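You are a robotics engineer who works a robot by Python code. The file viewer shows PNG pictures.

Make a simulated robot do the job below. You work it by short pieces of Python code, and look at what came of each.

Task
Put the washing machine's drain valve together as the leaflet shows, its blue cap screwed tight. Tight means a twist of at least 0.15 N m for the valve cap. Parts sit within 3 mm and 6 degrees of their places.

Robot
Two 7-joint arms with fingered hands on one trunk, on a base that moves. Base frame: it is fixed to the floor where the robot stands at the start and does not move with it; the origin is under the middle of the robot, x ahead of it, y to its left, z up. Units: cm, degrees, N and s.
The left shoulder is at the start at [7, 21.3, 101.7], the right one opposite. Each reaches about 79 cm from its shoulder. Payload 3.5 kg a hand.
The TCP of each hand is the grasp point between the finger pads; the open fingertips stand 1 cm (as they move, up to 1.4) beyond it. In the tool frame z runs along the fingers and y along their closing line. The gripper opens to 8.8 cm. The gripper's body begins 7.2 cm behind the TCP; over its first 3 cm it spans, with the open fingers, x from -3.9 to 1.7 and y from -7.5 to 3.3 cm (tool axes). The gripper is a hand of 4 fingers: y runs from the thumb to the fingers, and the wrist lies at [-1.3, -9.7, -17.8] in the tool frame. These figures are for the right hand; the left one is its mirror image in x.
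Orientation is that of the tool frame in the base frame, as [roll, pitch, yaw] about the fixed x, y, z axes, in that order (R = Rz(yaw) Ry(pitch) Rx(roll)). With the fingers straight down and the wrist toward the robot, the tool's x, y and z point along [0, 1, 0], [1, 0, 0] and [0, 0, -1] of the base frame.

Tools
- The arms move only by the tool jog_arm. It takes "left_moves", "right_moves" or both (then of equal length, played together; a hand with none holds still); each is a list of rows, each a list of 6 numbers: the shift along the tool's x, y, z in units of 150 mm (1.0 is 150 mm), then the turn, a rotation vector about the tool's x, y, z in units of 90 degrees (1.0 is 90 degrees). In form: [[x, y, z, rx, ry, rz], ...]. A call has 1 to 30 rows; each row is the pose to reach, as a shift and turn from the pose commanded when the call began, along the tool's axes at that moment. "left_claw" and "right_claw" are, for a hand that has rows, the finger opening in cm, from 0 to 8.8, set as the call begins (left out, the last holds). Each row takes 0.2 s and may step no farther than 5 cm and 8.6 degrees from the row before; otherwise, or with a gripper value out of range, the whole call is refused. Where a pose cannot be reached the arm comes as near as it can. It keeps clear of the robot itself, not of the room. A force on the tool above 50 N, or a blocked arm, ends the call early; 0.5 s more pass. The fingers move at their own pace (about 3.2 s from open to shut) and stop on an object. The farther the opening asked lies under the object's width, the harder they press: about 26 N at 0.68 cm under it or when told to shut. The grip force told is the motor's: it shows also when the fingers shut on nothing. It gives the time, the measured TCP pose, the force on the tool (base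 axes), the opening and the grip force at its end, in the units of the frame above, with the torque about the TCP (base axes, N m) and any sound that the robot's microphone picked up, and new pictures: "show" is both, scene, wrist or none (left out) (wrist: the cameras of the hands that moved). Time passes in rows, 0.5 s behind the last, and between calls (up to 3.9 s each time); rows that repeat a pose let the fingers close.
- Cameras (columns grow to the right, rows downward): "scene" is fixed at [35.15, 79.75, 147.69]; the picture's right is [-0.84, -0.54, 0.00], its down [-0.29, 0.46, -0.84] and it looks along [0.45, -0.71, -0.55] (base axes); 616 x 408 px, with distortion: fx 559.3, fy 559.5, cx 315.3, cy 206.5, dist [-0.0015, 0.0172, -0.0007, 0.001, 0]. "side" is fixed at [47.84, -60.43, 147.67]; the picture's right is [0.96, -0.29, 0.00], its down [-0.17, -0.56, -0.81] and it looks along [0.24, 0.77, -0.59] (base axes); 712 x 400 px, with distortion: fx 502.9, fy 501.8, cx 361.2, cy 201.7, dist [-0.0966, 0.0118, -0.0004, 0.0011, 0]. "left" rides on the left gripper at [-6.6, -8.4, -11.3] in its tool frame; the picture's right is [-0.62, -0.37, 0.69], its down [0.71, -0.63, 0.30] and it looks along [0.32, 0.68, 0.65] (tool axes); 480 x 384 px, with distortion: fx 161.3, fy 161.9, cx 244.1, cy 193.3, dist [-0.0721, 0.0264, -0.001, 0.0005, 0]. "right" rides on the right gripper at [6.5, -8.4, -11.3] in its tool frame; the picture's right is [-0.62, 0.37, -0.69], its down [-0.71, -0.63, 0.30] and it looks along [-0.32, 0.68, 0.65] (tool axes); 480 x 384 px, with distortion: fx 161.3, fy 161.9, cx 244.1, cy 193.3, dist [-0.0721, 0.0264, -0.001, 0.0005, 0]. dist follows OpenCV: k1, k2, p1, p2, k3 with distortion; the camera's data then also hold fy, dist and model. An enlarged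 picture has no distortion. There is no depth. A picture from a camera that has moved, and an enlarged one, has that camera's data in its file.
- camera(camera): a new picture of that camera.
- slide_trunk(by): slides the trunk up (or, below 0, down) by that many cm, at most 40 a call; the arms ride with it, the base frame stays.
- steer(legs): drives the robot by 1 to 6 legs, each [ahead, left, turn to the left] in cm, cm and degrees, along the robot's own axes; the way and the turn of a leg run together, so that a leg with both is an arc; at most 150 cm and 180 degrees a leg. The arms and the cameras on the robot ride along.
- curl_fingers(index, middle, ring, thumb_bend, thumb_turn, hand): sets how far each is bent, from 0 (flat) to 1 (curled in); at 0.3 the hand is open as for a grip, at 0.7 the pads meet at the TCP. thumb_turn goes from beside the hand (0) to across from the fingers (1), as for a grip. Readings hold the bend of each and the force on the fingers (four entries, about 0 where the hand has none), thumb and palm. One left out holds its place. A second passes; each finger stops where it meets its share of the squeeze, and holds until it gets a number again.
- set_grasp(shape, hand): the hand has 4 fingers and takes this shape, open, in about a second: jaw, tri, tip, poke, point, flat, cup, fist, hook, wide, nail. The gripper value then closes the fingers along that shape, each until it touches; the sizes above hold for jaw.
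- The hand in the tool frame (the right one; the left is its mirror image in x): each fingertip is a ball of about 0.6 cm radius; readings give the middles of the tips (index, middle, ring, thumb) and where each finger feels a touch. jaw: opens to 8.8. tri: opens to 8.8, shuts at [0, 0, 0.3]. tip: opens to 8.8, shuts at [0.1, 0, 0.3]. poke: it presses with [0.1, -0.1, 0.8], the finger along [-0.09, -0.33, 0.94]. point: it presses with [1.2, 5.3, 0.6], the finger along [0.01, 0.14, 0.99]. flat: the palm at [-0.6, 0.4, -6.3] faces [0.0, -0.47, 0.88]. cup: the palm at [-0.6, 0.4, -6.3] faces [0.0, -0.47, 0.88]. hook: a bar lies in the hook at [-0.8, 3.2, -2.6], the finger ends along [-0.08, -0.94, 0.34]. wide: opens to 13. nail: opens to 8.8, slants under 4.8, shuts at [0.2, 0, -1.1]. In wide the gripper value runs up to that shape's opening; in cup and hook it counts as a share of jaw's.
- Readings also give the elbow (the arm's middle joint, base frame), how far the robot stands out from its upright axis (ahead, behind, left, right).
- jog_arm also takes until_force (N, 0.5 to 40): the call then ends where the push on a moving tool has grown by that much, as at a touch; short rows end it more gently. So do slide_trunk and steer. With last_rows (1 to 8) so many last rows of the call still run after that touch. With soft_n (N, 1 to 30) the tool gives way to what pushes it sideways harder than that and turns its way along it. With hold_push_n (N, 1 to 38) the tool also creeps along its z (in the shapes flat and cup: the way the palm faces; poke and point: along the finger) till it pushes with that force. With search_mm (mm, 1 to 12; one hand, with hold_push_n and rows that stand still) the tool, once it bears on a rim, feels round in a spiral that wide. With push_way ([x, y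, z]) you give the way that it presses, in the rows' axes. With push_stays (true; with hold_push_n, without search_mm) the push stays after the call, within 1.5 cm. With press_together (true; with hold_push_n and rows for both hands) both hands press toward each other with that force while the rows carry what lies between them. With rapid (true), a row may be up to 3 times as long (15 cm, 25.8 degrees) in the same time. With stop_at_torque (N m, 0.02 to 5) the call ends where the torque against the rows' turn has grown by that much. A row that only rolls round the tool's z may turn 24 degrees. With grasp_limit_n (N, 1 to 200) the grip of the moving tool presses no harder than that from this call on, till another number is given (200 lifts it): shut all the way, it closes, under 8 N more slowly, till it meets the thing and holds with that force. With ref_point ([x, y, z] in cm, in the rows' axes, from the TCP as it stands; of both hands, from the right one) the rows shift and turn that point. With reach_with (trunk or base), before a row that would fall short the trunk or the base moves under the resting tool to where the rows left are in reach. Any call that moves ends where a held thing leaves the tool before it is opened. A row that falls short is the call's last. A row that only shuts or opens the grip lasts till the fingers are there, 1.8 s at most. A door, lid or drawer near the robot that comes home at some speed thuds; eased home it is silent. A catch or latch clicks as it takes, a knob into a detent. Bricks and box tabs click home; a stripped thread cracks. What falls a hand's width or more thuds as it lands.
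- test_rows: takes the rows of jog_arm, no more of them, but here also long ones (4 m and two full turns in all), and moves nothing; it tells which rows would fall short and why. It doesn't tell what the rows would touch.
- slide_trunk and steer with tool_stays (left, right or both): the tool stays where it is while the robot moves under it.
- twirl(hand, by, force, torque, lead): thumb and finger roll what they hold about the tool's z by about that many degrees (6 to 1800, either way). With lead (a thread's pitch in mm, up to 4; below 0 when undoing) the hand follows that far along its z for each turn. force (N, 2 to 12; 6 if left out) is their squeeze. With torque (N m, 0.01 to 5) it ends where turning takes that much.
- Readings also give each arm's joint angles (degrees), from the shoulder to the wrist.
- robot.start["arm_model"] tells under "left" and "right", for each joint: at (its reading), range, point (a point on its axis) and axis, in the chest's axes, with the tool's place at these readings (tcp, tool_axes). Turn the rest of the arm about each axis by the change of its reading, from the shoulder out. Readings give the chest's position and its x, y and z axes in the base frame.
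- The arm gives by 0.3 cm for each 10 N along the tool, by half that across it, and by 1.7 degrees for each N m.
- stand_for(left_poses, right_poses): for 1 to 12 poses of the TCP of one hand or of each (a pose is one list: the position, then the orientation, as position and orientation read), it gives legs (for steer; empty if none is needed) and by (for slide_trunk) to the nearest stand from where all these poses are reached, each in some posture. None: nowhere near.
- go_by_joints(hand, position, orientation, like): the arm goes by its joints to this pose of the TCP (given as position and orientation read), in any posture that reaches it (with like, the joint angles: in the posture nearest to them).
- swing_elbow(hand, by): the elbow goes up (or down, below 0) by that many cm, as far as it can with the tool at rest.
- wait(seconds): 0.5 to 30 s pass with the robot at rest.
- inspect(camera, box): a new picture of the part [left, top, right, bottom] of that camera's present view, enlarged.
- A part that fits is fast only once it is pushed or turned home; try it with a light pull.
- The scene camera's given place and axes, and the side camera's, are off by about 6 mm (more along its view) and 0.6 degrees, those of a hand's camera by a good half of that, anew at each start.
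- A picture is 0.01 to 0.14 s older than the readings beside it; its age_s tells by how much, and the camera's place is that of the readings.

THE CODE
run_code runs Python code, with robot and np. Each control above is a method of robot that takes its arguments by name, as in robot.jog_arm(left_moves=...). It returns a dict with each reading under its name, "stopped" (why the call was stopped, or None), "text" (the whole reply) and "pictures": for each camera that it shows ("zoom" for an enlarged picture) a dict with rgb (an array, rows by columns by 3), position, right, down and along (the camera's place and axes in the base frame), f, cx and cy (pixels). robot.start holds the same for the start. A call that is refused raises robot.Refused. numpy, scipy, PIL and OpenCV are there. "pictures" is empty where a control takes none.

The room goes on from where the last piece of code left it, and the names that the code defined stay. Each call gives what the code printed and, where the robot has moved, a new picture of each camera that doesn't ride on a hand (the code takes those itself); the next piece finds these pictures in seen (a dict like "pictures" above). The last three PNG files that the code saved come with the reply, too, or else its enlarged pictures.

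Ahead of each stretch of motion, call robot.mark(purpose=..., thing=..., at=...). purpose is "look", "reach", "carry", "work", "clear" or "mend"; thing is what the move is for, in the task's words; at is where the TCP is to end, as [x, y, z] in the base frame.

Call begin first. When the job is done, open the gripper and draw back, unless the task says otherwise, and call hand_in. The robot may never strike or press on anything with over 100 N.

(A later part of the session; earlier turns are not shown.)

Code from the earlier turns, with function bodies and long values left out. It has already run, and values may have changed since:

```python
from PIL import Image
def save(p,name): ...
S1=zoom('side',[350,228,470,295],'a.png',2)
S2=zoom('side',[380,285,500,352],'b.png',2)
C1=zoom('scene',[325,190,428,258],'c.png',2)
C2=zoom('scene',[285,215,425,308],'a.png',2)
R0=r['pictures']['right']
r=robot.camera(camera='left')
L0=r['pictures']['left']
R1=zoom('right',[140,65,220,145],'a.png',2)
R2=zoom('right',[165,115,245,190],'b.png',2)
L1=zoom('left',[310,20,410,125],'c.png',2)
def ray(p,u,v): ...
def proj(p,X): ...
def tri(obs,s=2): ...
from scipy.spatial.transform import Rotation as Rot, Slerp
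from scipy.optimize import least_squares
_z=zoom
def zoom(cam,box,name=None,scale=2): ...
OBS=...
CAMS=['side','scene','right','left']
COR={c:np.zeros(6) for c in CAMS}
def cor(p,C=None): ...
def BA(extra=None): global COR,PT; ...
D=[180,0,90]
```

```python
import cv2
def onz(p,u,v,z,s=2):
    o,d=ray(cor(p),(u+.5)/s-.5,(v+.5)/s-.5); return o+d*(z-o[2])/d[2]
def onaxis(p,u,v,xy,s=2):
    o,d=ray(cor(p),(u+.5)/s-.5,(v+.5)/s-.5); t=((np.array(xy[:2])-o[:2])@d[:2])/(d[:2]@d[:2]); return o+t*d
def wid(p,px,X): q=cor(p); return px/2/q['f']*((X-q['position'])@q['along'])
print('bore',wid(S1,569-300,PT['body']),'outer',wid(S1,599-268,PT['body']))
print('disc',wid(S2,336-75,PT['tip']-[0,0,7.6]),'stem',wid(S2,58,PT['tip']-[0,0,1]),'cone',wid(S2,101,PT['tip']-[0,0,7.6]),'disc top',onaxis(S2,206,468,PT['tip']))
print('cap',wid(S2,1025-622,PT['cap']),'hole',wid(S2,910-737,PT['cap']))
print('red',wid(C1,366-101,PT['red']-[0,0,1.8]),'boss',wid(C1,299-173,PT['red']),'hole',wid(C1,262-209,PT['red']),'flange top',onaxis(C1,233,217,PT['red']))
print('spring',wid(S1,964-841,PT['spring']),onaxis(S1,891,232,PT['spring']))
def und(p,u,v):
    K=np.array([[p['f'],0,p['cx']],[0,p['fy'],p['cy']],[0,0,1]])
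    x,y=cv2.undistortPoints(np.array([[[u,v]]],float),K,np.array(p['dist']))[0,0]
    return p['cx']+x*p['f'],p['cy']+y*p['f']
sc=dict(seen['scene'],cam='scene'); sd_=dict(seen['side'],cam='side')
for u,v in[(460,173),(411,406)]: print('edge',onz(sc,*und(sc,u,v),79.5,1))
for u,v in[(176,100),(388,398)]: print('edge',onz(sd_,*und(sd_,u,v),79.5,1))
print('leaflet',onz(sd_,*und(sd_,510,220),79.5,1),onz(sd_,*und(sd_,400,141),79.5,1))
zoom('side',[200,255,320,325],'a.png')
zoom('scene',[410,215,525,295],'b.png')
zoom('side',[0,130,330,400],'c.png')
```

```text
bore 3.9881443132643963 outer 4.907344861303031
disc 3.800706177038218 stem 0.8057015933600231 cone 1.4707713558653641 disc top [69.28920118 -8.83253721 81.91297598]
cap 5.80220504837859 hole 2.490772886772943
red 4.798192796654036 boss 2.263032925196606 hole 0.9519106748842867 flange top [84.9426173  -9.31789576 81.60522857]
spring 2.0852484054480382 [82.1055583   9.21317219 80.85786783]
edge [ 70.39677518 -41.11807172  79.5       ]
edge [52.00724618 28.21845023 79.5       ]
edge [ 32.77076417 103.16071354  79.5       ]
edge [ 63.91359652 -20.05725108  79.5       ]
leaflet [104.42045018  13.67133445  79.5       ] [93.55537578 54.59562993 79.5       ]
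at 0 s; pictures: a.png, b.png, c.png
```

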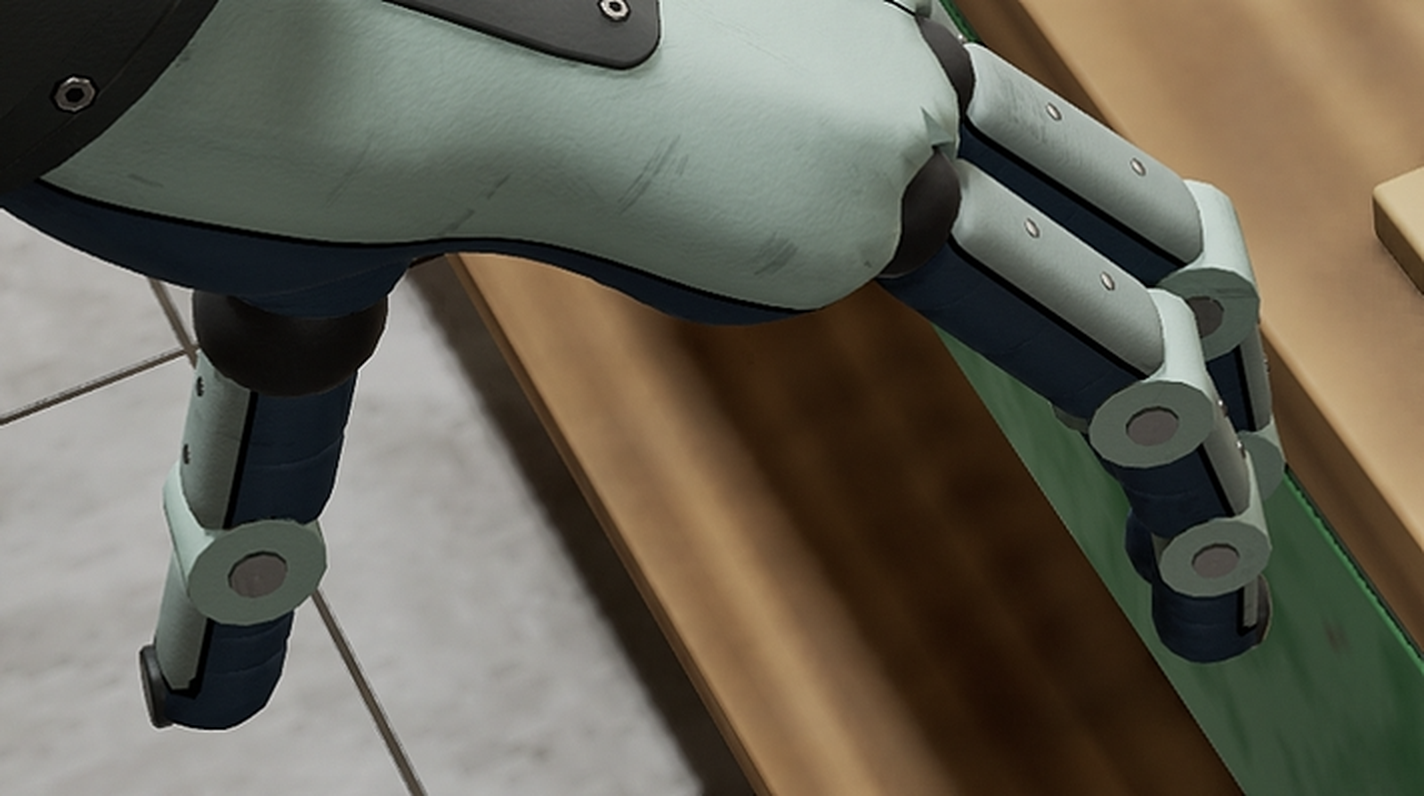

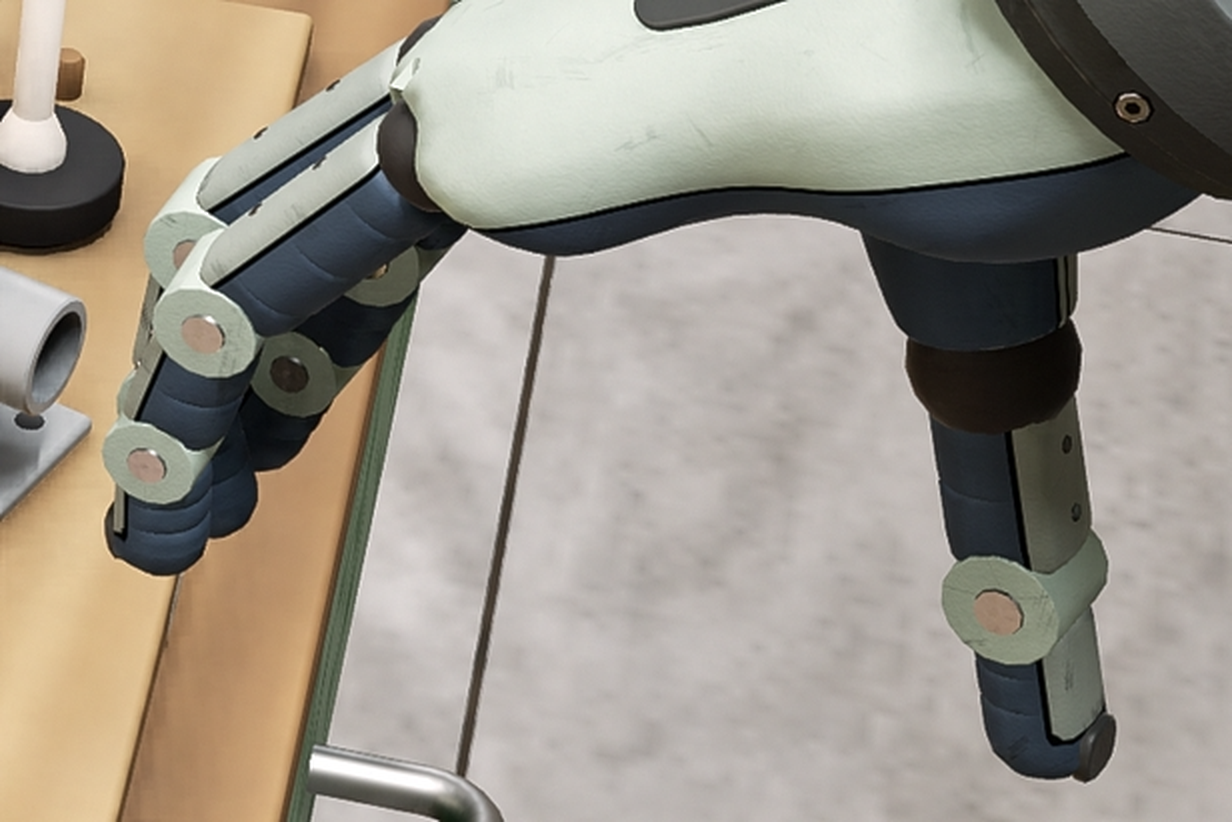

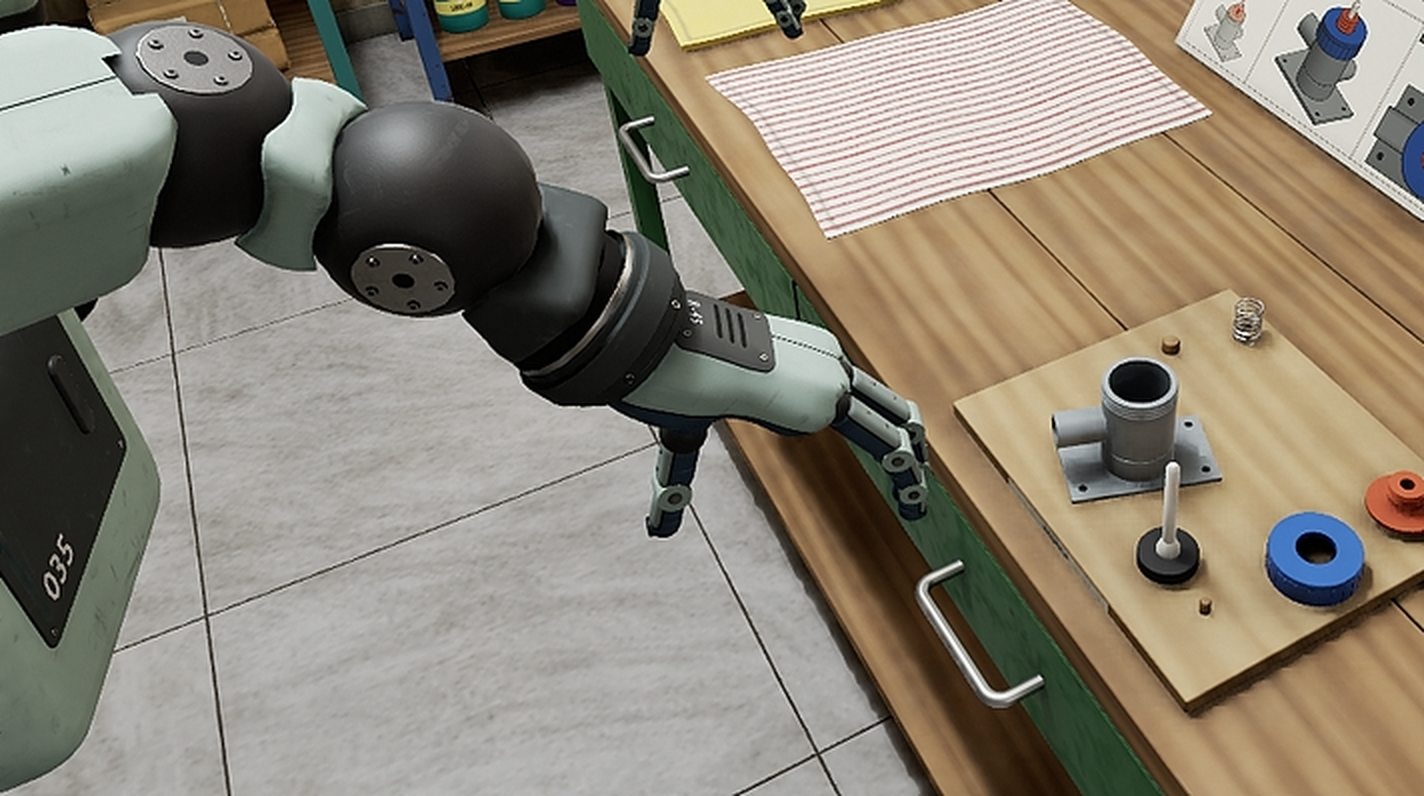

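```python
AM=robot.start['arm_model']
def rodr(a,t):
    K=np.array([[0,-a[2],a[1]],[a[2],0,-a[0]],[-a[1],a[0],0]]);return np.eye(3)+np.sin(t)*K+(1-np.cos(t))*K@K
def fk(h,q):
    m=AM[h];R=np.eye(3);t=np.zeros(3);P=[];A=[]
    for i in range(7):
        a=np.array(m['axis'][i]);a=a/np.linalg.norm(a);p=np.array(m['point'][i])
        P.append(R@p+t);A.append(R@a)
        Ri=rodr(a,np.radians(q[i]-m['at'][i]));t=t+R@(p-Ri@p);R=R@Ri
    return R@np.array(m['tcp'])+t,R@np.array(m['tool_axes']).T,np.array(P),np.array(A)
def RR(o): return Rot.from_euler('xyz',o,degrees=True).as_matrix()
def ik(h,q,p,R,n=60):
    q=np.array(q,float);lim=np.array(AM[h]['range']);mid=lim.mean(1);hw=(lim[:,1]-lim[:,0])/2
    for it in range(n):
        pp,Rr,P,A=fk(h,q);e=np.r_[p-pp,20*Rot.from_matrix(R@Rr.T).as_rotvec()]
        J=np.vstack([np.cross(A,pp-P).T,20*A.T]);Ji=J.T@np.linalg.inv(J@J.T+2*np.eye(6))
        g=-((q-mid)/hw)**7*.15*(it<n-8)
        dq=Ji@e+(np.eye(7)-Ji@J)@g;dq*=min(1,.3/np.abs(dq).max())
        q=np.clip(q+np.degrees(dq),lim[:,0],lim[:,1])
    return q,np.linalg.norm(e),P
def tochest(st,p,R):
    Rz=RR([0,0,st[2]]);return Rz.T@(np.array(p)-[st[0],st[1],st[3]]),Rz.T@R
for st in [(22,0,0,101.7),(22,0,0,116),(25,0,12,101.7),(25,0,12,116),(22,6,0,112)]:
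    print(st);q=AM['right']['at']
    for p,y in [([69.3,-9,88],90),([70,0,98],90),([82,9,83],110),([85,-9,82.5],100),([77.6,-12,81.5],150)]+[([70,0,87.5],y) for y in(180,210,180,150,120,90,60,30)]:
        q,e,P=ik('right',q,*tochest(st,p,RR([180,0,y])));print('  ',p,y,q.round(),round(e,1),P[3].round())
R0['cam']='right'
for u,v in[(25,297),(33,335),(0,287),(0,378)]:
    print([onz(R0,*und(R0,u,v),z,1).round(1) for z in(5,20,35)])
```

```text
(22, 0, 0, 101.7)
   [69.3, -9, 88] 90 [139.  19.  54. 121.  56.   6.   7.] 0.0 [ 27. -29.  21.]
   [70, 0, 98] 90 [145.   6.  64. 101.  63. -14.   5.] 0.0 [ 25. -22.  24.]
   [82, 9, 83] 110 [111.  -8.  61.  63.  49.  -2. -32.] 0.0 [ 34. -15.   9.]
   [85, -9, 82.5] 100 [114.  17.  56.  79.  46.   2. -35.] 0.0 [ 34. -28.  10.]
   [77.6, -12, 81.5] 150 [117.  34.  50.  91.  26. -21. -82.] 0.0 [ 30. -36.  10.]
   [70, 0, 87.5] 180 [122.  22.  58.  93.  27. -35. -89.] 0.0 [ 32. -30.  14.]
   [70, 0, 87.5] 210 [ 122.   11.   48.   78.   17.  -62. -110.] 0.0 [ 33. -25.  14.]
   [70, 0, 87.5] 180 [122.  22.  57.  94.  26. -35. -88.] 0.0 [ 31. -30.  14.]
   [70, 0, 87.5] 150 [123.  26.  64. 106.  36. -10. -62.] 0.0 [ 31. -32.  14.]
   [70, 0, 87.5] 120 [126.  20.  66. 111.  50.   6. -26.] 0.0 [ 31. -29.  16.]
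   [70, 0, 87.5] 90 [134.   3.  60. 109.  60.   2.  13.] 0.0 [ 29. -20.  20.]
   [70, 0, 87.5] 60 [138. -13.  55.  98.  67. -15.  40.] 0.0 [ 27. -12.  20.]
   [70, 0, 87.5] 30 [134. -23.  48.  77.  78. -36.  52.] 1.8 [27. -8. 17.]
(22, 0, 0, 116)
   [69.3, -9, 88] 90 [121.  10.  41. 119.  46.  27.  10.] 0.0 [ 33. -24.  13.]
   [70, 0, 98] 90 [130.   1.  57. 110.  58.   8.  15.] 0.0 [ 30. -20.  18.]
   [82, 9, 83] 110 [ 91.  -9.  60.  54.  41.  10. -41.] 0.0 [ 35. -14.  -1.]
   [85, -9, 82.5] 100 [ 94.  16.  57.  71.  36.  14. -43.] 0.0 [ 36. -27.   0.]
   [77.6, -12, 81.5] 150 [ 99.  30.  44.  82.  12. -14. -87.] 0.0 [ 33. -34.   2.]
   [70, 0, 87.5] 180 [108.  18.  47.  91.  13. -24. -94.] 0.0 [ 35. -28.   7.]
   [70, 0, 87.5] 210 [ 107.    7.   37.   75.    4.  -51. -111.] 0.0 [ 36. -23.   7.]
   [70, 0, 87.5] 180 [109.  16.  44.  91.  10. -24. -92.] 0.0 [ 35. -28.   8.]
   [70, 0, 87.5] 150 [109.  20.  49. 103.  18.   3. -68.] 0.0 [ 34. -29.   8.]
   [70, 0, 87.5] 120 [109.  15.  55. 109.  37.  24. -32.] 0.0 [ 35. -27.   8.]
   [70, 0, 87.5] 90 [111.  -1.  55. 105.  59.  24.  14.] 0.0 [ 35. -19.   9.]
   [70, 0, 87.5] 60 [114. -16.  51.  93.  70.   5.  46.] 0.0 [ 33. -11.   9.]
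   [70, 0, 87.5] 30 [108. -23.  48.  71.  81. -15.  59.] 2.3 [32. -8.  7.]
(25, 0, 12, 101.7)
   [69.3, -9, 88] 90 [147.  32.  50. 139.  65.   7.  20.] 0.0 [ 22. -35.  21.]
   [70, 0, 98] 90 [153.  18.  62. 119.  69. -14.  16.] 0.0 [ 21. -28.  25.]
   [82, 9, 83] 110 [121.   9.  53.  90.  47.   5. -15.] 0.0 [ 33. -23.  14.]
   [85, -9, 82.5] 100 [126.  35.  45. 102.  47.  10. -25.] 0.0 [ 28. -37.  13.]
   [77.6, -12, 81.5] 150 [128.  58.  44. 110.  34. -12. -83.] 0.0 [ 22. -45.   9.]
   [70, 0, 87.5] 180 [127.  44.  59. 113.  36. -25. -86.] 0.0 [ 26. -40.  13.]
   [70, 0, 87.5] 210 [ 126.   35.   53.  100.   33.  -49. -113.] 0.0 [ 28. -36.  14.]
   [70, 0, 87.5] 180 [124.  45.  62. 113.  38. -25. -87.] 0.0 [ 26. -40.  12.]
   [70, 0, 87.5] 150 [125.  46.  68. 124.  47.  -2. -56.] 0.0 [ 26. -41.  12.]
   [70, 0, 87.5] 120 [132.  34.  64. 130.  58.  10. -14.] 0.0 [ 27. -36.  16.]
   [70, 0, 87.5] 90 [142.  13.  55. 127.  62.   3.  28.] 0.0 [ 26. -25.  22.]
   [70, 0, 87.5] 60 [145.  -3.  51. 117.  66. -16.  55.] 0.0 [ 25. -17.  23.]
   [70, 0, 87.5] 30 [143. -14.  45. 103.  69. -37.  71.] 0.0 [ 25. -12.  21.]
(25, 0, 12, 116)
   [69.3, -9, 88] 90 [126.  16.  32. 136.  50.  36.  27.] 0.0 [ 31. -28.  15.]
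   [70, 0, 98] 90 [138.   9.  51. 128.  60.   9.  31.] 0.0 [ 28. -24.  21.]
   [82, 9, 83] 110 [103.   5.  46.  84.  37.  18. -18.] 0.0 [ 36. -22.   5.]
   [85, -9, 82.5] 100 [108.  30.  36.  96.  28.  22. -26.] 0.0 [ 33. -34.   6.]
   [77.6, -12, 81.5] 150 [114.  43.  20. 102.  -2.  -3. -83.] 0.0 [ 28. -41.   7.]
   [70, 0, 87.5] 180 [120.  29.  28. 111.   1. -12. -88.] 0.0 [ 31. -34.  11.]
   [70, 0, 87.5] 210 [ 118.   20.   24.   98.   -5.  -37. -107.] 0.0 [ 33. -30.  11.]
   [70, 0, 87.5] 180 [121.  29.  27. 111.   1. -12. -88.] 0.0 [ 31. -34.  11.]
   [70, 0, 87.5] 150 [121.  31.  32. 122.  11.  15. -63.] 0.0 [ 30. -35.  11.]
   [70, 0, 87.5] 120 [119.  22.  40. 127.  34.  33. -18.] 0.0 [ 32. -31.  12.]
   [70, 0, 87.5] 90 [120.   3.  43. 123.  58.  26.  36.] 0.0 [ 33. -21.  13.]
   [70, 0, 87.5] 60 [121. -10.  43. 113.  66.   4.  65.] 0.0 [ 33. -14.  13.]
   [70, 0, 87.5] 30 [118. -16.  41.  98.  70. -19.  82.] 0.0 [ 32. -11.  11.]
(22, 6, 0, 112)
   [69.3, -9, 88] 90 [130.  23.  37. 125.  43.  24.  -0.] 0.0 [ 30. -31.  16.]
   [70, 0, 98] 90 [137.  14.  56. 117.  57.   5.   9.] 0.0 [ 28. -26.  20.]
   [82, 9, 83] 110 [102.   1.  53.  72.  37.   8. -34.] 0.0 [ 36. -19.   5.]
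   [85, -9, 82.5] 100 [104.  23.  47.  79.  31.   8. -40.] 0.0 [ 34. -31.   5.]
   [77.6, -12, 81.5] 150 [109.  35.  35.  85.   8. -21. -87.] 0.0 [ 31. -37.   6.]
   [70, 0, 87.5] 180 [118.  25.  39.  97.   9. -30. -94.] 0.0 [ 32. -32.  11.]
   [70, 0, 87.5] 210 [ 116.   13.   31.   82.   -1.  -55. -111.] 0.0 [ 34. -27.  11.]
   [70, 0, 87.5] 180 [119.  23.  36.  97.   5. -30. -92.] 0.0 [ 32. -31.  12.]
   [70, 0, 87.5] 150 [120.  28.  41. 110.  15.  -3. -69.] 0.0 [ 31. -33.  12.]
   [70, 0, 87.5] 120 [120.  25.  47. 117.  32.  18. -35.] 0.0 [ 32. -32.  12.]
   [70, 0, 87.5] 90 [122.  10.  50. 116.  54.  21.  11.] 0.0 [ 33. -24.  14.]
   [70, 0, 87.5] 60 [124.  -7.  47. 107.  64.   4.  47.] 0.0 [ 32. -15.  15.]
   [70, 0, 87.5] 30 [122. -18.  43.  91.  71. -19.  65.] 0.0 [ 31. -10.  13.]
[array([24.2, -7. ,  5. ]), array([26.3, -7.6, 20. ]), array([28.3, -8.2, 35. ])]
[array([ 17.2, -19.3,   5. ]), array([ 20.2, -18.2,  20. ]), array([ 23.2, -17.1,  35. ])]
[array([24.6,  0.7,  5. ]), array([26.6, -1. , 20. ]), array([28.6, -2.6, 35. ])]
[array([  9.5, -22.7,   5. ]), array([ 13.6, -21.2,  20. ]), array([ 17.6, -19.6,  35. ])]
at 0 s; pictures: none, as the robot has not moved
```

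```python
def show(r,h='right'):
    print('t',r['clock'],'stopped:',r['stopped'])
    for k in r:
        if k.startswith(h+'_') and k not in(h+'_elbow',): print(' ',k[len(h)+1:],np.round(r[k],2).tolist() if not isinstance(r[k],(str,dict)) and 'touch' not in k else r[k])
robot.mark(purpose='reach',thing='valve plunger',at=[69.3,-8.8,88.2])
r=robot.steer(legs=[[22.5,3.5,0]]);print(r['text'])
R3f=robot.camera(camera='right')['pictures']['right'];Image.fromarray(R3f['rgb']).resize((960,768),Image.LANCZOS).save('a.png')
```

```text
clock: 2.5
left_position: [70.44, 27.22, 103.8]
left_orientation: [-179.9, 0.1, 89.8]
left_wrist_force: [-0.3, -0.7, 0.1]
left_wrist_torque: [0.01, 0.02, -0.01]
left_gripper_width: 8.76
left_grasp_force: 0.0
left_shape: jaw
left_bend: [0.3, 0.3, 0.3, 0.3, 0.97]
left_finger forces: [0.0, 0.0, 0.1, 0.0, 0.0, 0.0]
left_fingertips: [[-0.57, 4.89, 0.21], [0.96, 5.04, 0.33], [2.23, 5.0, -0.03], [-0.02, -4.98, 0.09]]
left_joint angles: [169.9, -19.7, -33.2, 111.2, -40.9, -24.9, 8.1]
left_elbow: [36.64, 16.15, 129.12]
right_position: [69.34, -14.71, 103.69]
right_orientation: [-179.9, 0.0, 89.9]
right_wrist_force: [0.4, 0.2, 0.3]
right_wrist_torque: [-0.02, 0.03, 0.02]
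right_gripper_width: 8.77
right_grasp_force: 0.1
right_shape: jaw
right_bend: [0.3, 0.3, 0.3, 0.3, 0.97]
right_finger forces: [0.1, 0.0, 0.0, 0.0, 0.0, 0.0]
right_fingertips: [[0.46, 4.9, 0.2], [-0.87, 5.02, 0.37], [-2.33, 4.99, 0.03], [0.02, -4.97, 0.09]]
right_joint angles: [169.9, 25.7, 35.7, 113.1, 46.7, -23.5, -12.0]
right_elbow: [35.84, -29.04, 128.33]
trunk travel left (down, up): [-58.1, 25.9]
robot x, y, heading: [22.0, 3.13, -0.3]
stands out: [54.7, 26.5, 30.4, 39.9]
chest position: [22.13, 3.23, 101.77]
chest axes: [[1.0, -0.0037, -0.002], [0.0037, 1.0, 0.0004], [0.002, -0.0004, 1.0]]
at 2 s; pictures: scene, side, a.png
```

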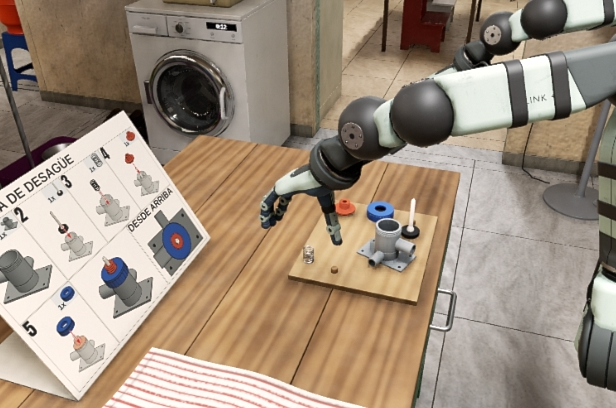

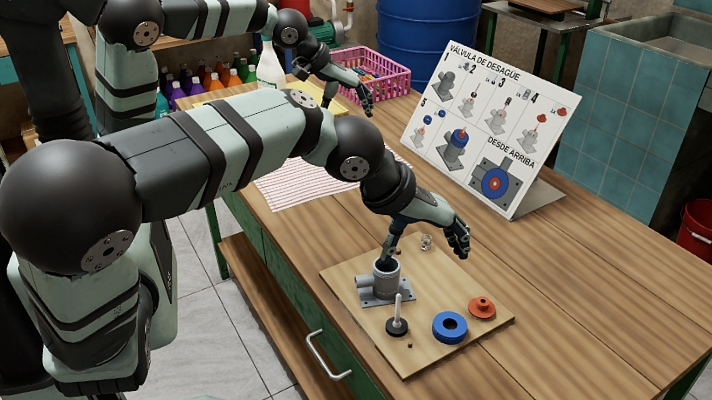

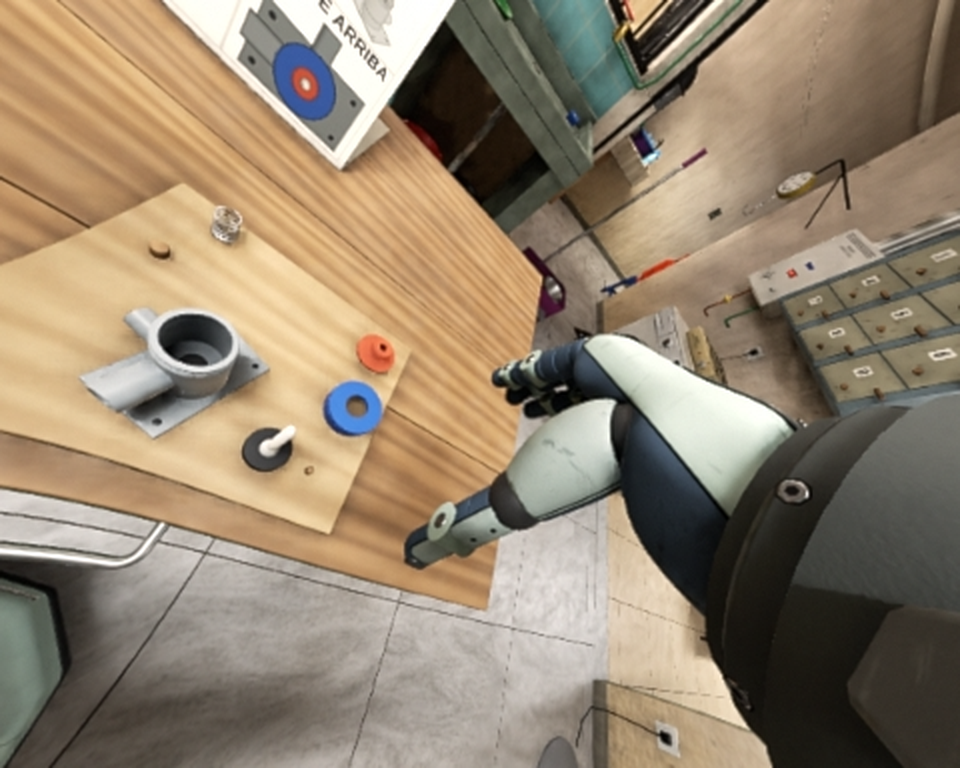

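```python
ST=r
R3=zoom('right',[55,145,140,220],'a.png')
R4=zoom('right',[118,162,208,242],'b.png')
R5=zoom('right',[62,80,135,140],'c.png')
for p in(R3,R4,R5):
    print(p['position'],{n:(proj(cor(p),X)*2+.5).round().tolist() for n,X in PT.items() if np.all(np.abs(proj(cor(p),X)-[240,192])<[240,192])})
```

```text
[ 60.91  -8.19 114.83] {'body': [504.0, 241.0], 'hA': [34.0, 443.0], 'hB': [294.0, 660.0], 'hC': [811.0, 378.0], 'hD': [626.0, 194.0]}
[ 60.91  -8.19 114.83] {'tip': [332.0, 489.0], 'cap': [649.0, 379.0], 'red': [772.0, 106.0], 'peg2': [423.0, 679.0], 'cFR': [904.0, 117.0], 'hC': [153.0, 192.0]}
[ 60.91  -8.19 114.83] {'spring': [686.0, 351.0], 'peg1': [246.0, 539.0], 'cFL': [393.0, 141.0]}
at 2 s; pictures: a.png, b.png, c.png
```

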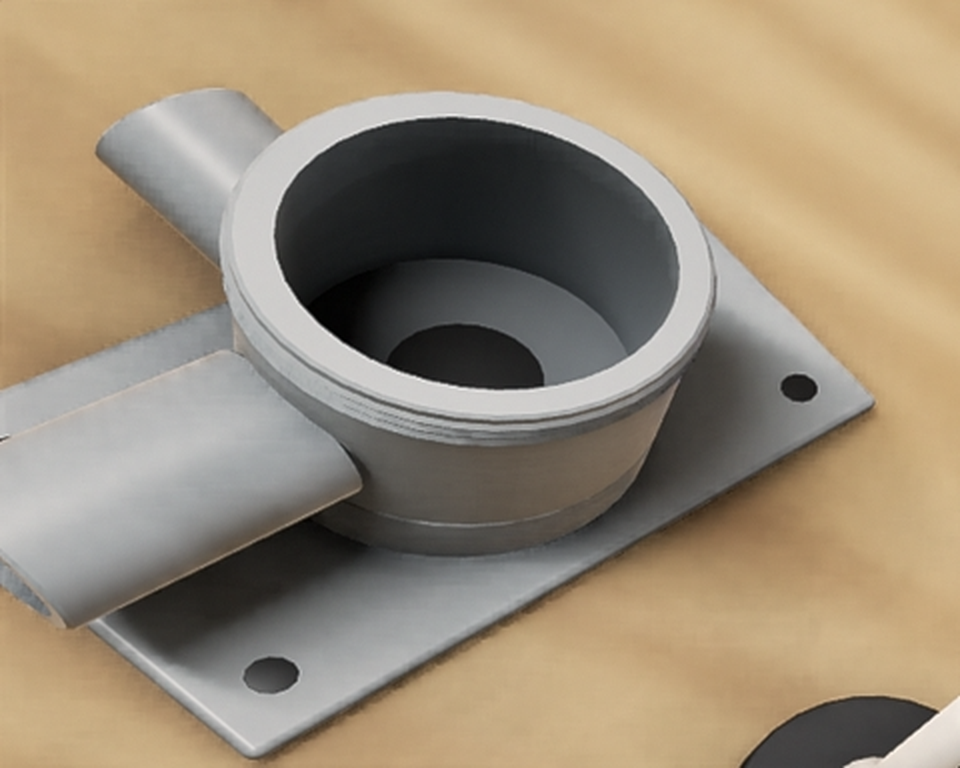

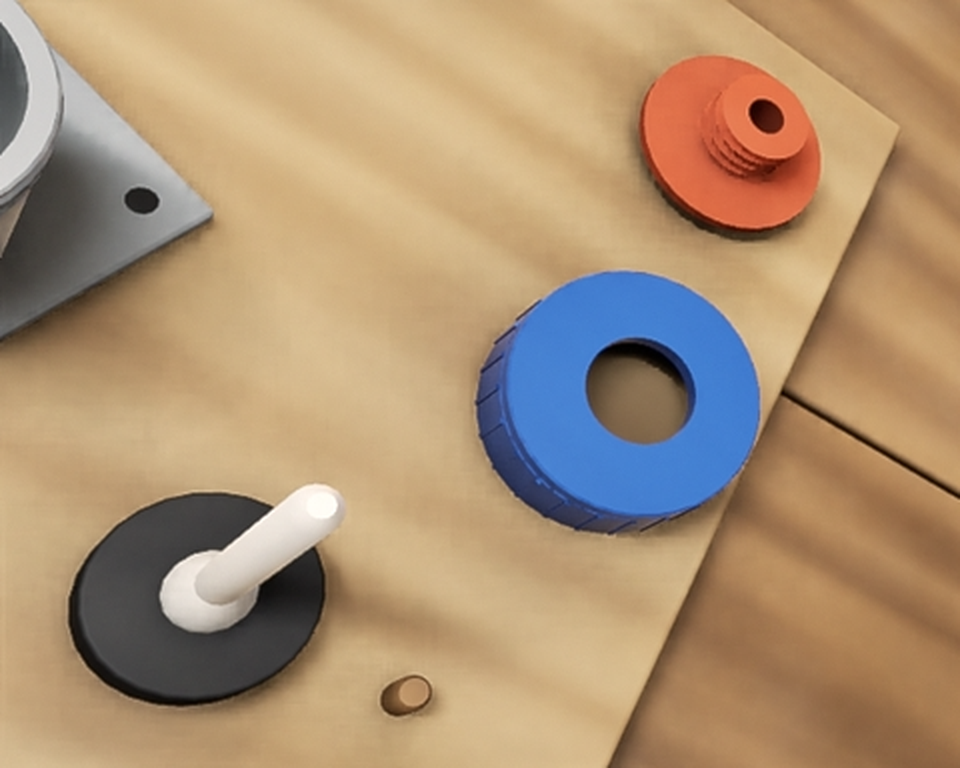

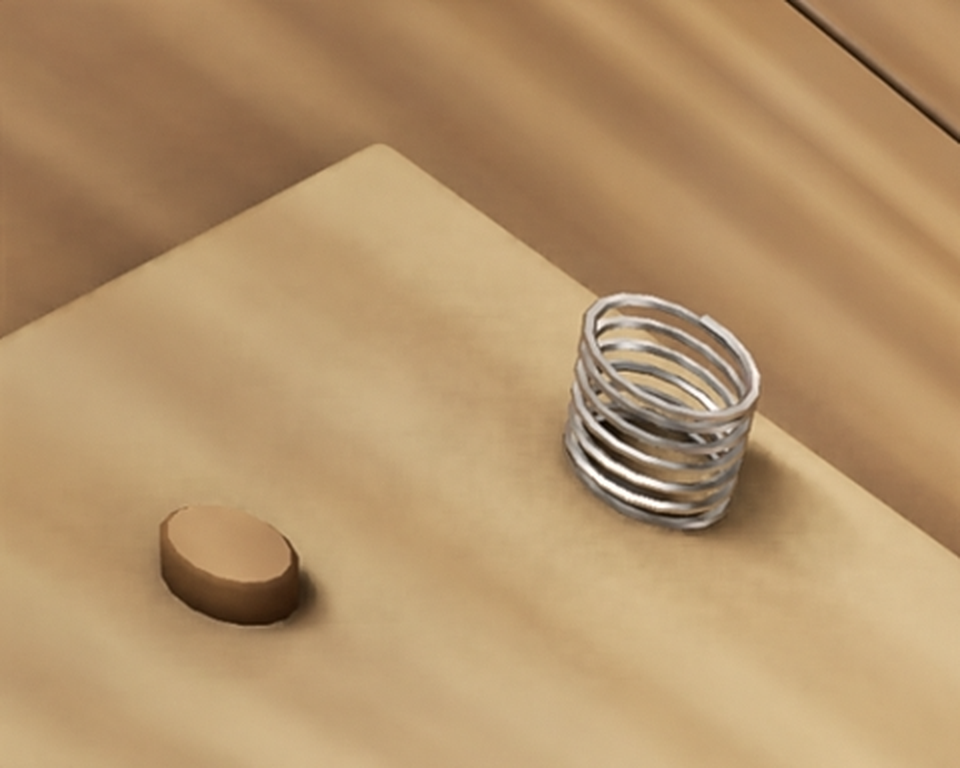

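```python
from scipy.ndimage import map_coordinates, gaussian_filter
from PIL import ImageDraw
def cor(p,C=None,N=None):
    c=(C or COR)[p['cam']].copy()
    k=pkey(p); N=N if N is not None else NOI
    if k in N: c=c+N[k]
    M=np.array([p['right'],p['down'],p['along']],float).T
    M2=M@Rot.from_rotvec(np.radians(c[3:])).as_matrix()
    q=dict(p); q['position']=p['position']+M@c[:3]; q['right'],q['down'],q['along']=M2.T
    return q
def pkey(p): return (p['cam'],)+tuple(np.round(p['position'],2))
NOI={}
def circ(p,u,v,z,r,w=4,ang=(0,360),ret=False):
    """u,v rough centre (2x px). returns refined centre px (2x), centre, radius"""
    q=cor(p);X=onz(p,u,v,z);im=gaussian_filter(p['rgb'].astype(float),(.7,.7,0))
    for it in range(3):
        th=np.radians(np.linspace(*ang,90,endpoint=False));d=np.c_[np.cos(th),np.sin(th),0*th];t=np.c_[-np.sin(th),np.cos(th),0*th]
        a=proj(q,X+r*d);tt=proj(q,X+r*d+.01*t)-a;n=np.c_[tt[:,1],-tt[:,0]];n/=np.linalg.norm(n,axis=1)[:,None]
        ww=w if it==0 else min(w,2.5);s=np.arange(-ww,ww+.01,.1);P=a[:,None]+s[None,:,None]*n[:,None]
        g=sum((map_coordinates(im[...,c],[(P+.6*n[:,None])[...,1],(P+.6*n[:,None])[...,0]],order=3,mode='nearest')-map_coordinates(im[...,c],[(P-.6*n[:,None])[...,1],(P-.6*n[:,None])[...,0]],order=3,mode='nearest'))**2 for c in range(3))
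        E=P[np.arange(len(th)),g.argmax(1)]
        ok=(E[:,0]>2)&(E[:,1]>2)&(E[:,0]<im.shape[1]-3)&(E[:,1]<im.shape[0]-3);E=E[ok]
        W=np.array([onz(p,e[0],e[1],z,1) for e in E])
        f=least_squares(lambda x:np.linalg.norm(W[:,:2]-x[:2],axis=1)-x[2],[X[0],X[1],r],loss='cauchy',f_scale=.015)
        X=np.r_[f.x[:2],z];r=f.x[2]
    c=proj(q,X)*2+.5
    print('  circ',p['cam'],(u,v),c.round(1),X.round(2),round(r,3),'mad',np.median(np.abs(f.fun)).round(3))
    return (X,r) if ret else (p,c[0],c[1])
def BA(extra=None,quiet=False):
    global COR,PT,NOI
    names=list(OBS); X0=np.array([PT[n] if n in PT else tri(OBS[n])[0] for n in names])
    keys=sorted({pkey(p) for n in names for p,_,_ in OBS[n] if p['cam'] in('left','right')});o=24+6*len(keys)
    def un(x): return {c:x[6*i:6*i+6] for i,c in enumerate(CAMS)},{k:x[24+6*i:30+6*i] for i,k in enumerate(keys)},dict(zip(names,x[o:].reshape(-1,3)))
    def res(x):
        C,N,X=un(x); r=[]; cache={}
        for n in names:
            for p,u,v in OBS[n]:
                if id(p) not in cache: cache[id(p)]=cor(p,C,N)
                r+=list((proj(cache[id(p)],X[n])*2+.5-[u,v])/p.get('sig',1.2))
        for c in CAMS: r+=list(C[c]/(np.array([.35,.35,.6,.35,.35,.35])*(1 if c in('side','scene') else .55)))
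        for k in keys: r+=list(N[k]/[.06,.06,.06,.06,.06,.06])
        r+=[(X['hA'][2]-X[k][2])/.02 for k in('hB','hC','hD')]+[(X['cFL'][2]-X['cFR'][2])/.02,(X['peg1'][2]-X['peg2'][2])/.03]
        if extra: r+=extra(C,N,X)
        return np.array(r)
    s=least_squares(res,np.r_[np.concatenate([COR[c] for c in CAMS]),np.concatenate([NOI.get(k,np.zeros(6)) for k in keys]),X0.ravel()],loss='soft_l1',f_scale=2,max_nfev=25)
    COR,NOI,PT=un(s.x)
    sd=np.sqrt(np.diag(np.linalg.inv(s.jac.T@s.jac)))[o:].reshape(-1,3)
    print('rms',np.sqrt(np.mean(s.fun**2)).round(2))
    for c in CAMS: print(c,COR[c].round(2))
    for k in keys: print(k[0],np.array(k[1:]),NOI[k].round(2))
    for n,d in zip(names,sd): print(n,PT[n].round(2),d.round(2),[round(float(np.linalg.norm(proj(cor(p),PT[n])*2+.5-[u,v])),1) for p,u,v in OBS[n]])
OBS['body'].append((R3,477,253));OBS['cap'].append((R4,640,391));OBS['red'].append((R4,766,116))
for n,rr in(('body',2.0),('cap',1.25),('red',.47)):
    OBS[n]=[circ(p,u,v,PT[n][2],rr,2.5) for p,u,v in OBS[n]]
OBS['tip'].append((R4,322,504));OBS['peg2'].append((R4,415,691));OBS['cFR'].append((R4,899,127));OBS['hC']+=[(R4,142,200),(R3,798,387.5)]
OBS['hB'].append((R3,271.5,675));OBS['spring'].append((R5,671,357));OBS['peg1'].append((R5,230,543));OBS['cFL'].append((R5,380,143))
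BA()
```

```text
circ side (434, 430) [433.6 428.1] [70.32 -0.14 87.82] 1.995 mad 0.004
  circ scene (761, 426) [760.3 425.3] [70.31 -0.18 87.82] 1.987 mad 0.003
  circ right (502, 412) [504.1 413.1] [70.37 -0.16 87.82] 1.98 mad 0.009
  circ left (287, 444) [282.4 445.3] [70.36 -0.13 87.82] 1.958 mad 0.011
  circ right (477, 253) [489.8 251.5] [70.08 -0.2  87.82] 1.994 mad 0.003
  circ side (823, 457) [823.  456.3] [ 77.6  -11.83  82.68] 1.245 mad 0.002
  circ scene (664, 222) [663.3 221.7] [ 77.6  -11.83  82.68] 1.235 mad 0.003
  circ right (620, 328) [620.4 327.8] [ 77.62 -11.85  82.68] 1.225 mad 0.004
  circ left (450, 203) [448.4 202.6] [ 77.64 -11.85  82.68] 1.196 mad 0.011
  circ right (640, 391) [641.4 390.1] [ 77.27 -11.88  82.68] 1.235 mad 0.001
  circ side (1205, 191) [1205.1  190.4] [84.97 -9.3  83.28] 0.473 mad 0.001
  circ scene (235, 138) [235.  138.9] [84.94 -9.3  83.28] 0.467 mad 0.003
  circ right (688, 156) [688.8 156.6] [84.95 -9.33 83.28] 0.45 mad 0.003
  circ right (906, 623) [905.9 623. ] [84.95 -9.34 83.28] 0.449 mad 0.005
  circ left (224, 259) [224.2 258.1] [84.95 -9.31 83.28] 0.419 mad 0.008
  circ right (766, 116) [766.2 115.9] [84.62 -9.39 83.28] 0.46 mad 0.001
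rms 0.55
side [-0.36  0.09  0.28  0.3  -0.31  0.04]
scene [-0.09 -0.03  0.77  0.36 -0.05 -0.02]
right [-0.05 -0.02 -0.18  0.18 -0.06  0.08]
left [-0.04 -0.12 -0.    0.08  0.06 -0.09]
left [ 39.9   17.61 114.95] [-0.   -0.01 -0.    0.01  0.01 -0.01]
right [ 39.17 -11.36 114.96] [-0.    0.04 -0.03 -0.02 -0.04  0.05]
right [ 60.91  -8.19 114.83] [-0.   -0.04  0.02  0.04  0.03 -0.04]
body [70.03 -0.13 88.16] [0.2  0.15 0.2 ] [0.2, 0.7, 0.8, 0.9, 0.5]
tip [69.01 -8.75 89.66] [0.2  0.16 0.2 ] [0.2, 1.0, 1.0, 1.6, 0.2]
cap [ 77.22 -11.72  83.08] [0.22 0.17 0.22] [0.2, 0.2, 0.5, 0.3, 1.0]
red [84.51 -9.22 83.67] [0.24 0.17 0.22] [0.3, 0.2, 0.4, 0.3, 0.5, 0.8]
spring [81.71  9.21 83.93] [0.23 0.17 0.22] [1.0, 2.7, 0.3, 1.2]
peg1 [75.91  9.44 82.08] [0.21 0.16 0.22] [1.7, 1.3, 3.1, 1.3]
peg2 [ 69.85 -12.68  82.07] [0.2  0.17 0.22] [0.1, 1.0, 0.6, 1.6, 1.6]
cFL [82.65 14.73 81.08] [0.23 0.17 0.23] [0.3, 0.6, 0.5, 0.8]
cFR [ 89.62 -12.02  81.09] [0.26 0.19 0.23] [0.2, 1.0, 1.1]
hA [66.14  2.32 81.61] [0.2  0.15 0.22] [0.3, 0.4, 0.6]
hB [65.76 -1.85 81.62] [0.2  0.15 0.22] [0.9, 1.2, 0.4, 0.1, 0.9]
hC [73.87 -2.58 81.61] [0.21 0.16 0.22] [0.8, 0.1, 0.1, 0.4, 0.9]
hD [74.26  1.58 81.6 ] [0.21 0.16 0.22] [0.5, 0.9, 0.2, 0.1]
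at 2 s; pictures: none, as the robot has not moved
```

```python
print('seat',onaxis(R3,468,372,PT['body']))
CUR={h:[np.array(ST[h+'_position'],float),RR(ST[h+'_orientation'])] for h in('left','right')}
def DN(y=90): return RR([180,0,y])
def torow(h,p,R):
    p0,R0_=CUR[h]
    return [float(v) for v in np.r_[R0_.T@(np.array(p)-p0)/15,Rot.from_matrix(R0_.T@R).as_rotvec()/(np.pi/2)]]
def path(h,pts,R=None,step=2.5,n=None,rad=2.0,astep=6.5,ease=True):
    p0,R0_=CUR[h];R=R0_ if R is None else R
    P=[p0]+[np.array(p,float) for p in pts];Q=[P[0]]
    for a,b,c in zip(P,P[1:],P[2:]):
        la,lc=np.linalg.norm(a-b),np.linalg.norm(c-b);d=min(rad,la/2,lc/2);s=b+(a-b)*d/la;e=b+(c-b)*d/lc
        Q+=[(1-t)**2*s+2*t*(1-t)*b+t*t*e for t in np.linspace(0,1,9)]
    Q=np.array(Q+[P[-1]]);L=np.r_[0,np.cumsum(np.linalg.norm(np.diff(Q,axis=0),axis=1))]
    rv=Rot.from_matrix(R0_.T@R).as_rotvec()
    if n is None: n=int(min(30,max(1,np.ceil(1.25*L[-1]/step),np.ceil(1.25*np.degrees(np.linalg.norm(rv))/astep))))
    t=np.arange(1,n+1)/n;s=.5*t+.5*(3*t*t-2*t**3) if ease else t
    return [(np.array([np.interp(x*L[-1],L,Q[:,k]) for k in range(3)]),R0_@Rot.from_rotvec(rv*x).as_matrix()) for x in s]
def play(poses,reset=False,verbose=True,**kw):
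    global ST
    a={h+'_moves':[torow(h,*x) for x in ps] for h,ps in poses.items()}
    r=robot.jog_arm(**a,**kw);ST=r
    for h,ps in poses.items():
        pm,Rm=np.array(r[h+'_position'],float),RR(r[h+'_orientation'])
        if r['stopped'] or reset or 'hold_push_n' in kw or 'soft_n' in kw: CUR[h]=[pm,Rm]
        else:
            p,R=ps[-1];CUR[h]=[p+.3*(pm-p),R@Rot.from_rotvec(.3*Rot.from_matrix(R.T@Rm).as_rotvec()).as_matrix()]
            print('err',(pm-p).round(2))
    if verbose: rep(r,list(poses))
    return r
def rep(r,hs=('right',)):
    for l in r['text'].split('\n'):
        if any(l.startswith(o+'_') for o in('left','right') if o not in hs) or l.startswith(('chest axes','stands','trunk','robot x','right_elbow','left_elbow')): continue
        print(l)
def move(h,pts,R=None,claw=None,step=2.5,n=None,rad=2.0,ease=True,**kw):
    if claw is not None: kw[h+'_claw']=claw
    return play({h:path(h,pts,R,step,n,rad,ease=ease)},**kw)
def look(cam,X,name=None,half=None):
    if cam in('left','right'): f=robot.camera(camera=cam)['pictures'][cam]
    else: f=robot.start['pictures'][cam]
    q=cor(dict(f,cam=cam));d=np.array(X,float)-q['position'];c=np.array([d@q['right'],d@q['down'],d@q['along']])
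    uv=cv2.projectPoints(c[None],np.zeros(3),np.zeros(3),np.array([[f['f'],0,f['cx']],[0,f['fy'],f['cy']],[0,0,1]]),np.array(f['dist']))[0][0,0]
    H,W=f['rgb'].shape[:2];hw=half or W/12;hh=hw*H/W
    return zoom(cam,[max(0,uv[0]-hw),max(0,uv[1]-hh),min(W,uv[0]+hw),min(H,uv[1]+hh)],name)
r=robot.set_grasp(shape='tri',hand='right');print(r['right_fingertips'],r['right_position'])
T=PT['tip']
r=move('right',[[T[0],T[1],96],[T[0],T[1],91.8]],DN(90),claw=3.0,step=2.2)
R6=look('right',T-[0,0,1],'a.png',55);S3=look('side',T+[0,0,1],'b.png');C3=look('scene',T,'c.png')
```

```text
seat [70.02967224 -0.12712431 83.59409477]
[[0.68, 4.93, 0.2], [-0.69, 4.99, 0.32], [-2.13, -0.67, -4.33], [0.02, -4.97, 0.09]] [69.38, -14.71, 103.67]
err [ 0.   -0.07  0.16]
clock: 6.1
right_position: [69.01, -8.82, 91.96]
right_orientation: [-179.9, 0.0, 89.9]
right_wrist_force: [0.2, 0.4, 0.6]
right_wrist_torque: [0.01, 0.02, 0.02]
right_gripper_width: 2.87
right_grasp_force: 0.1
right_shape: tri
right_bend: [0.56, 0.57, 0.95, 0.57, 1.0]
right_finger forces: [0.0, 0.0, 0.0, 0.0, 0.0, 0.0]
right_fingertips: [[0.68, 2.07, 0.48], [-0.71, 2.07, 0.31], [-2.09, -0.57, -4.56], [0.04, -2.18, 0.36]]
right_joint angles: [150.4, 22.7, 47.5, 123.7, 51.3, -1.3, 3.3]
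right joints allow a turn about the tool's z of: [80.0, -210.0]
chest position: [22.17, 3.26, 101.79]
at 6 s; pictures: scene, side, a.png, b.png, c.png
```

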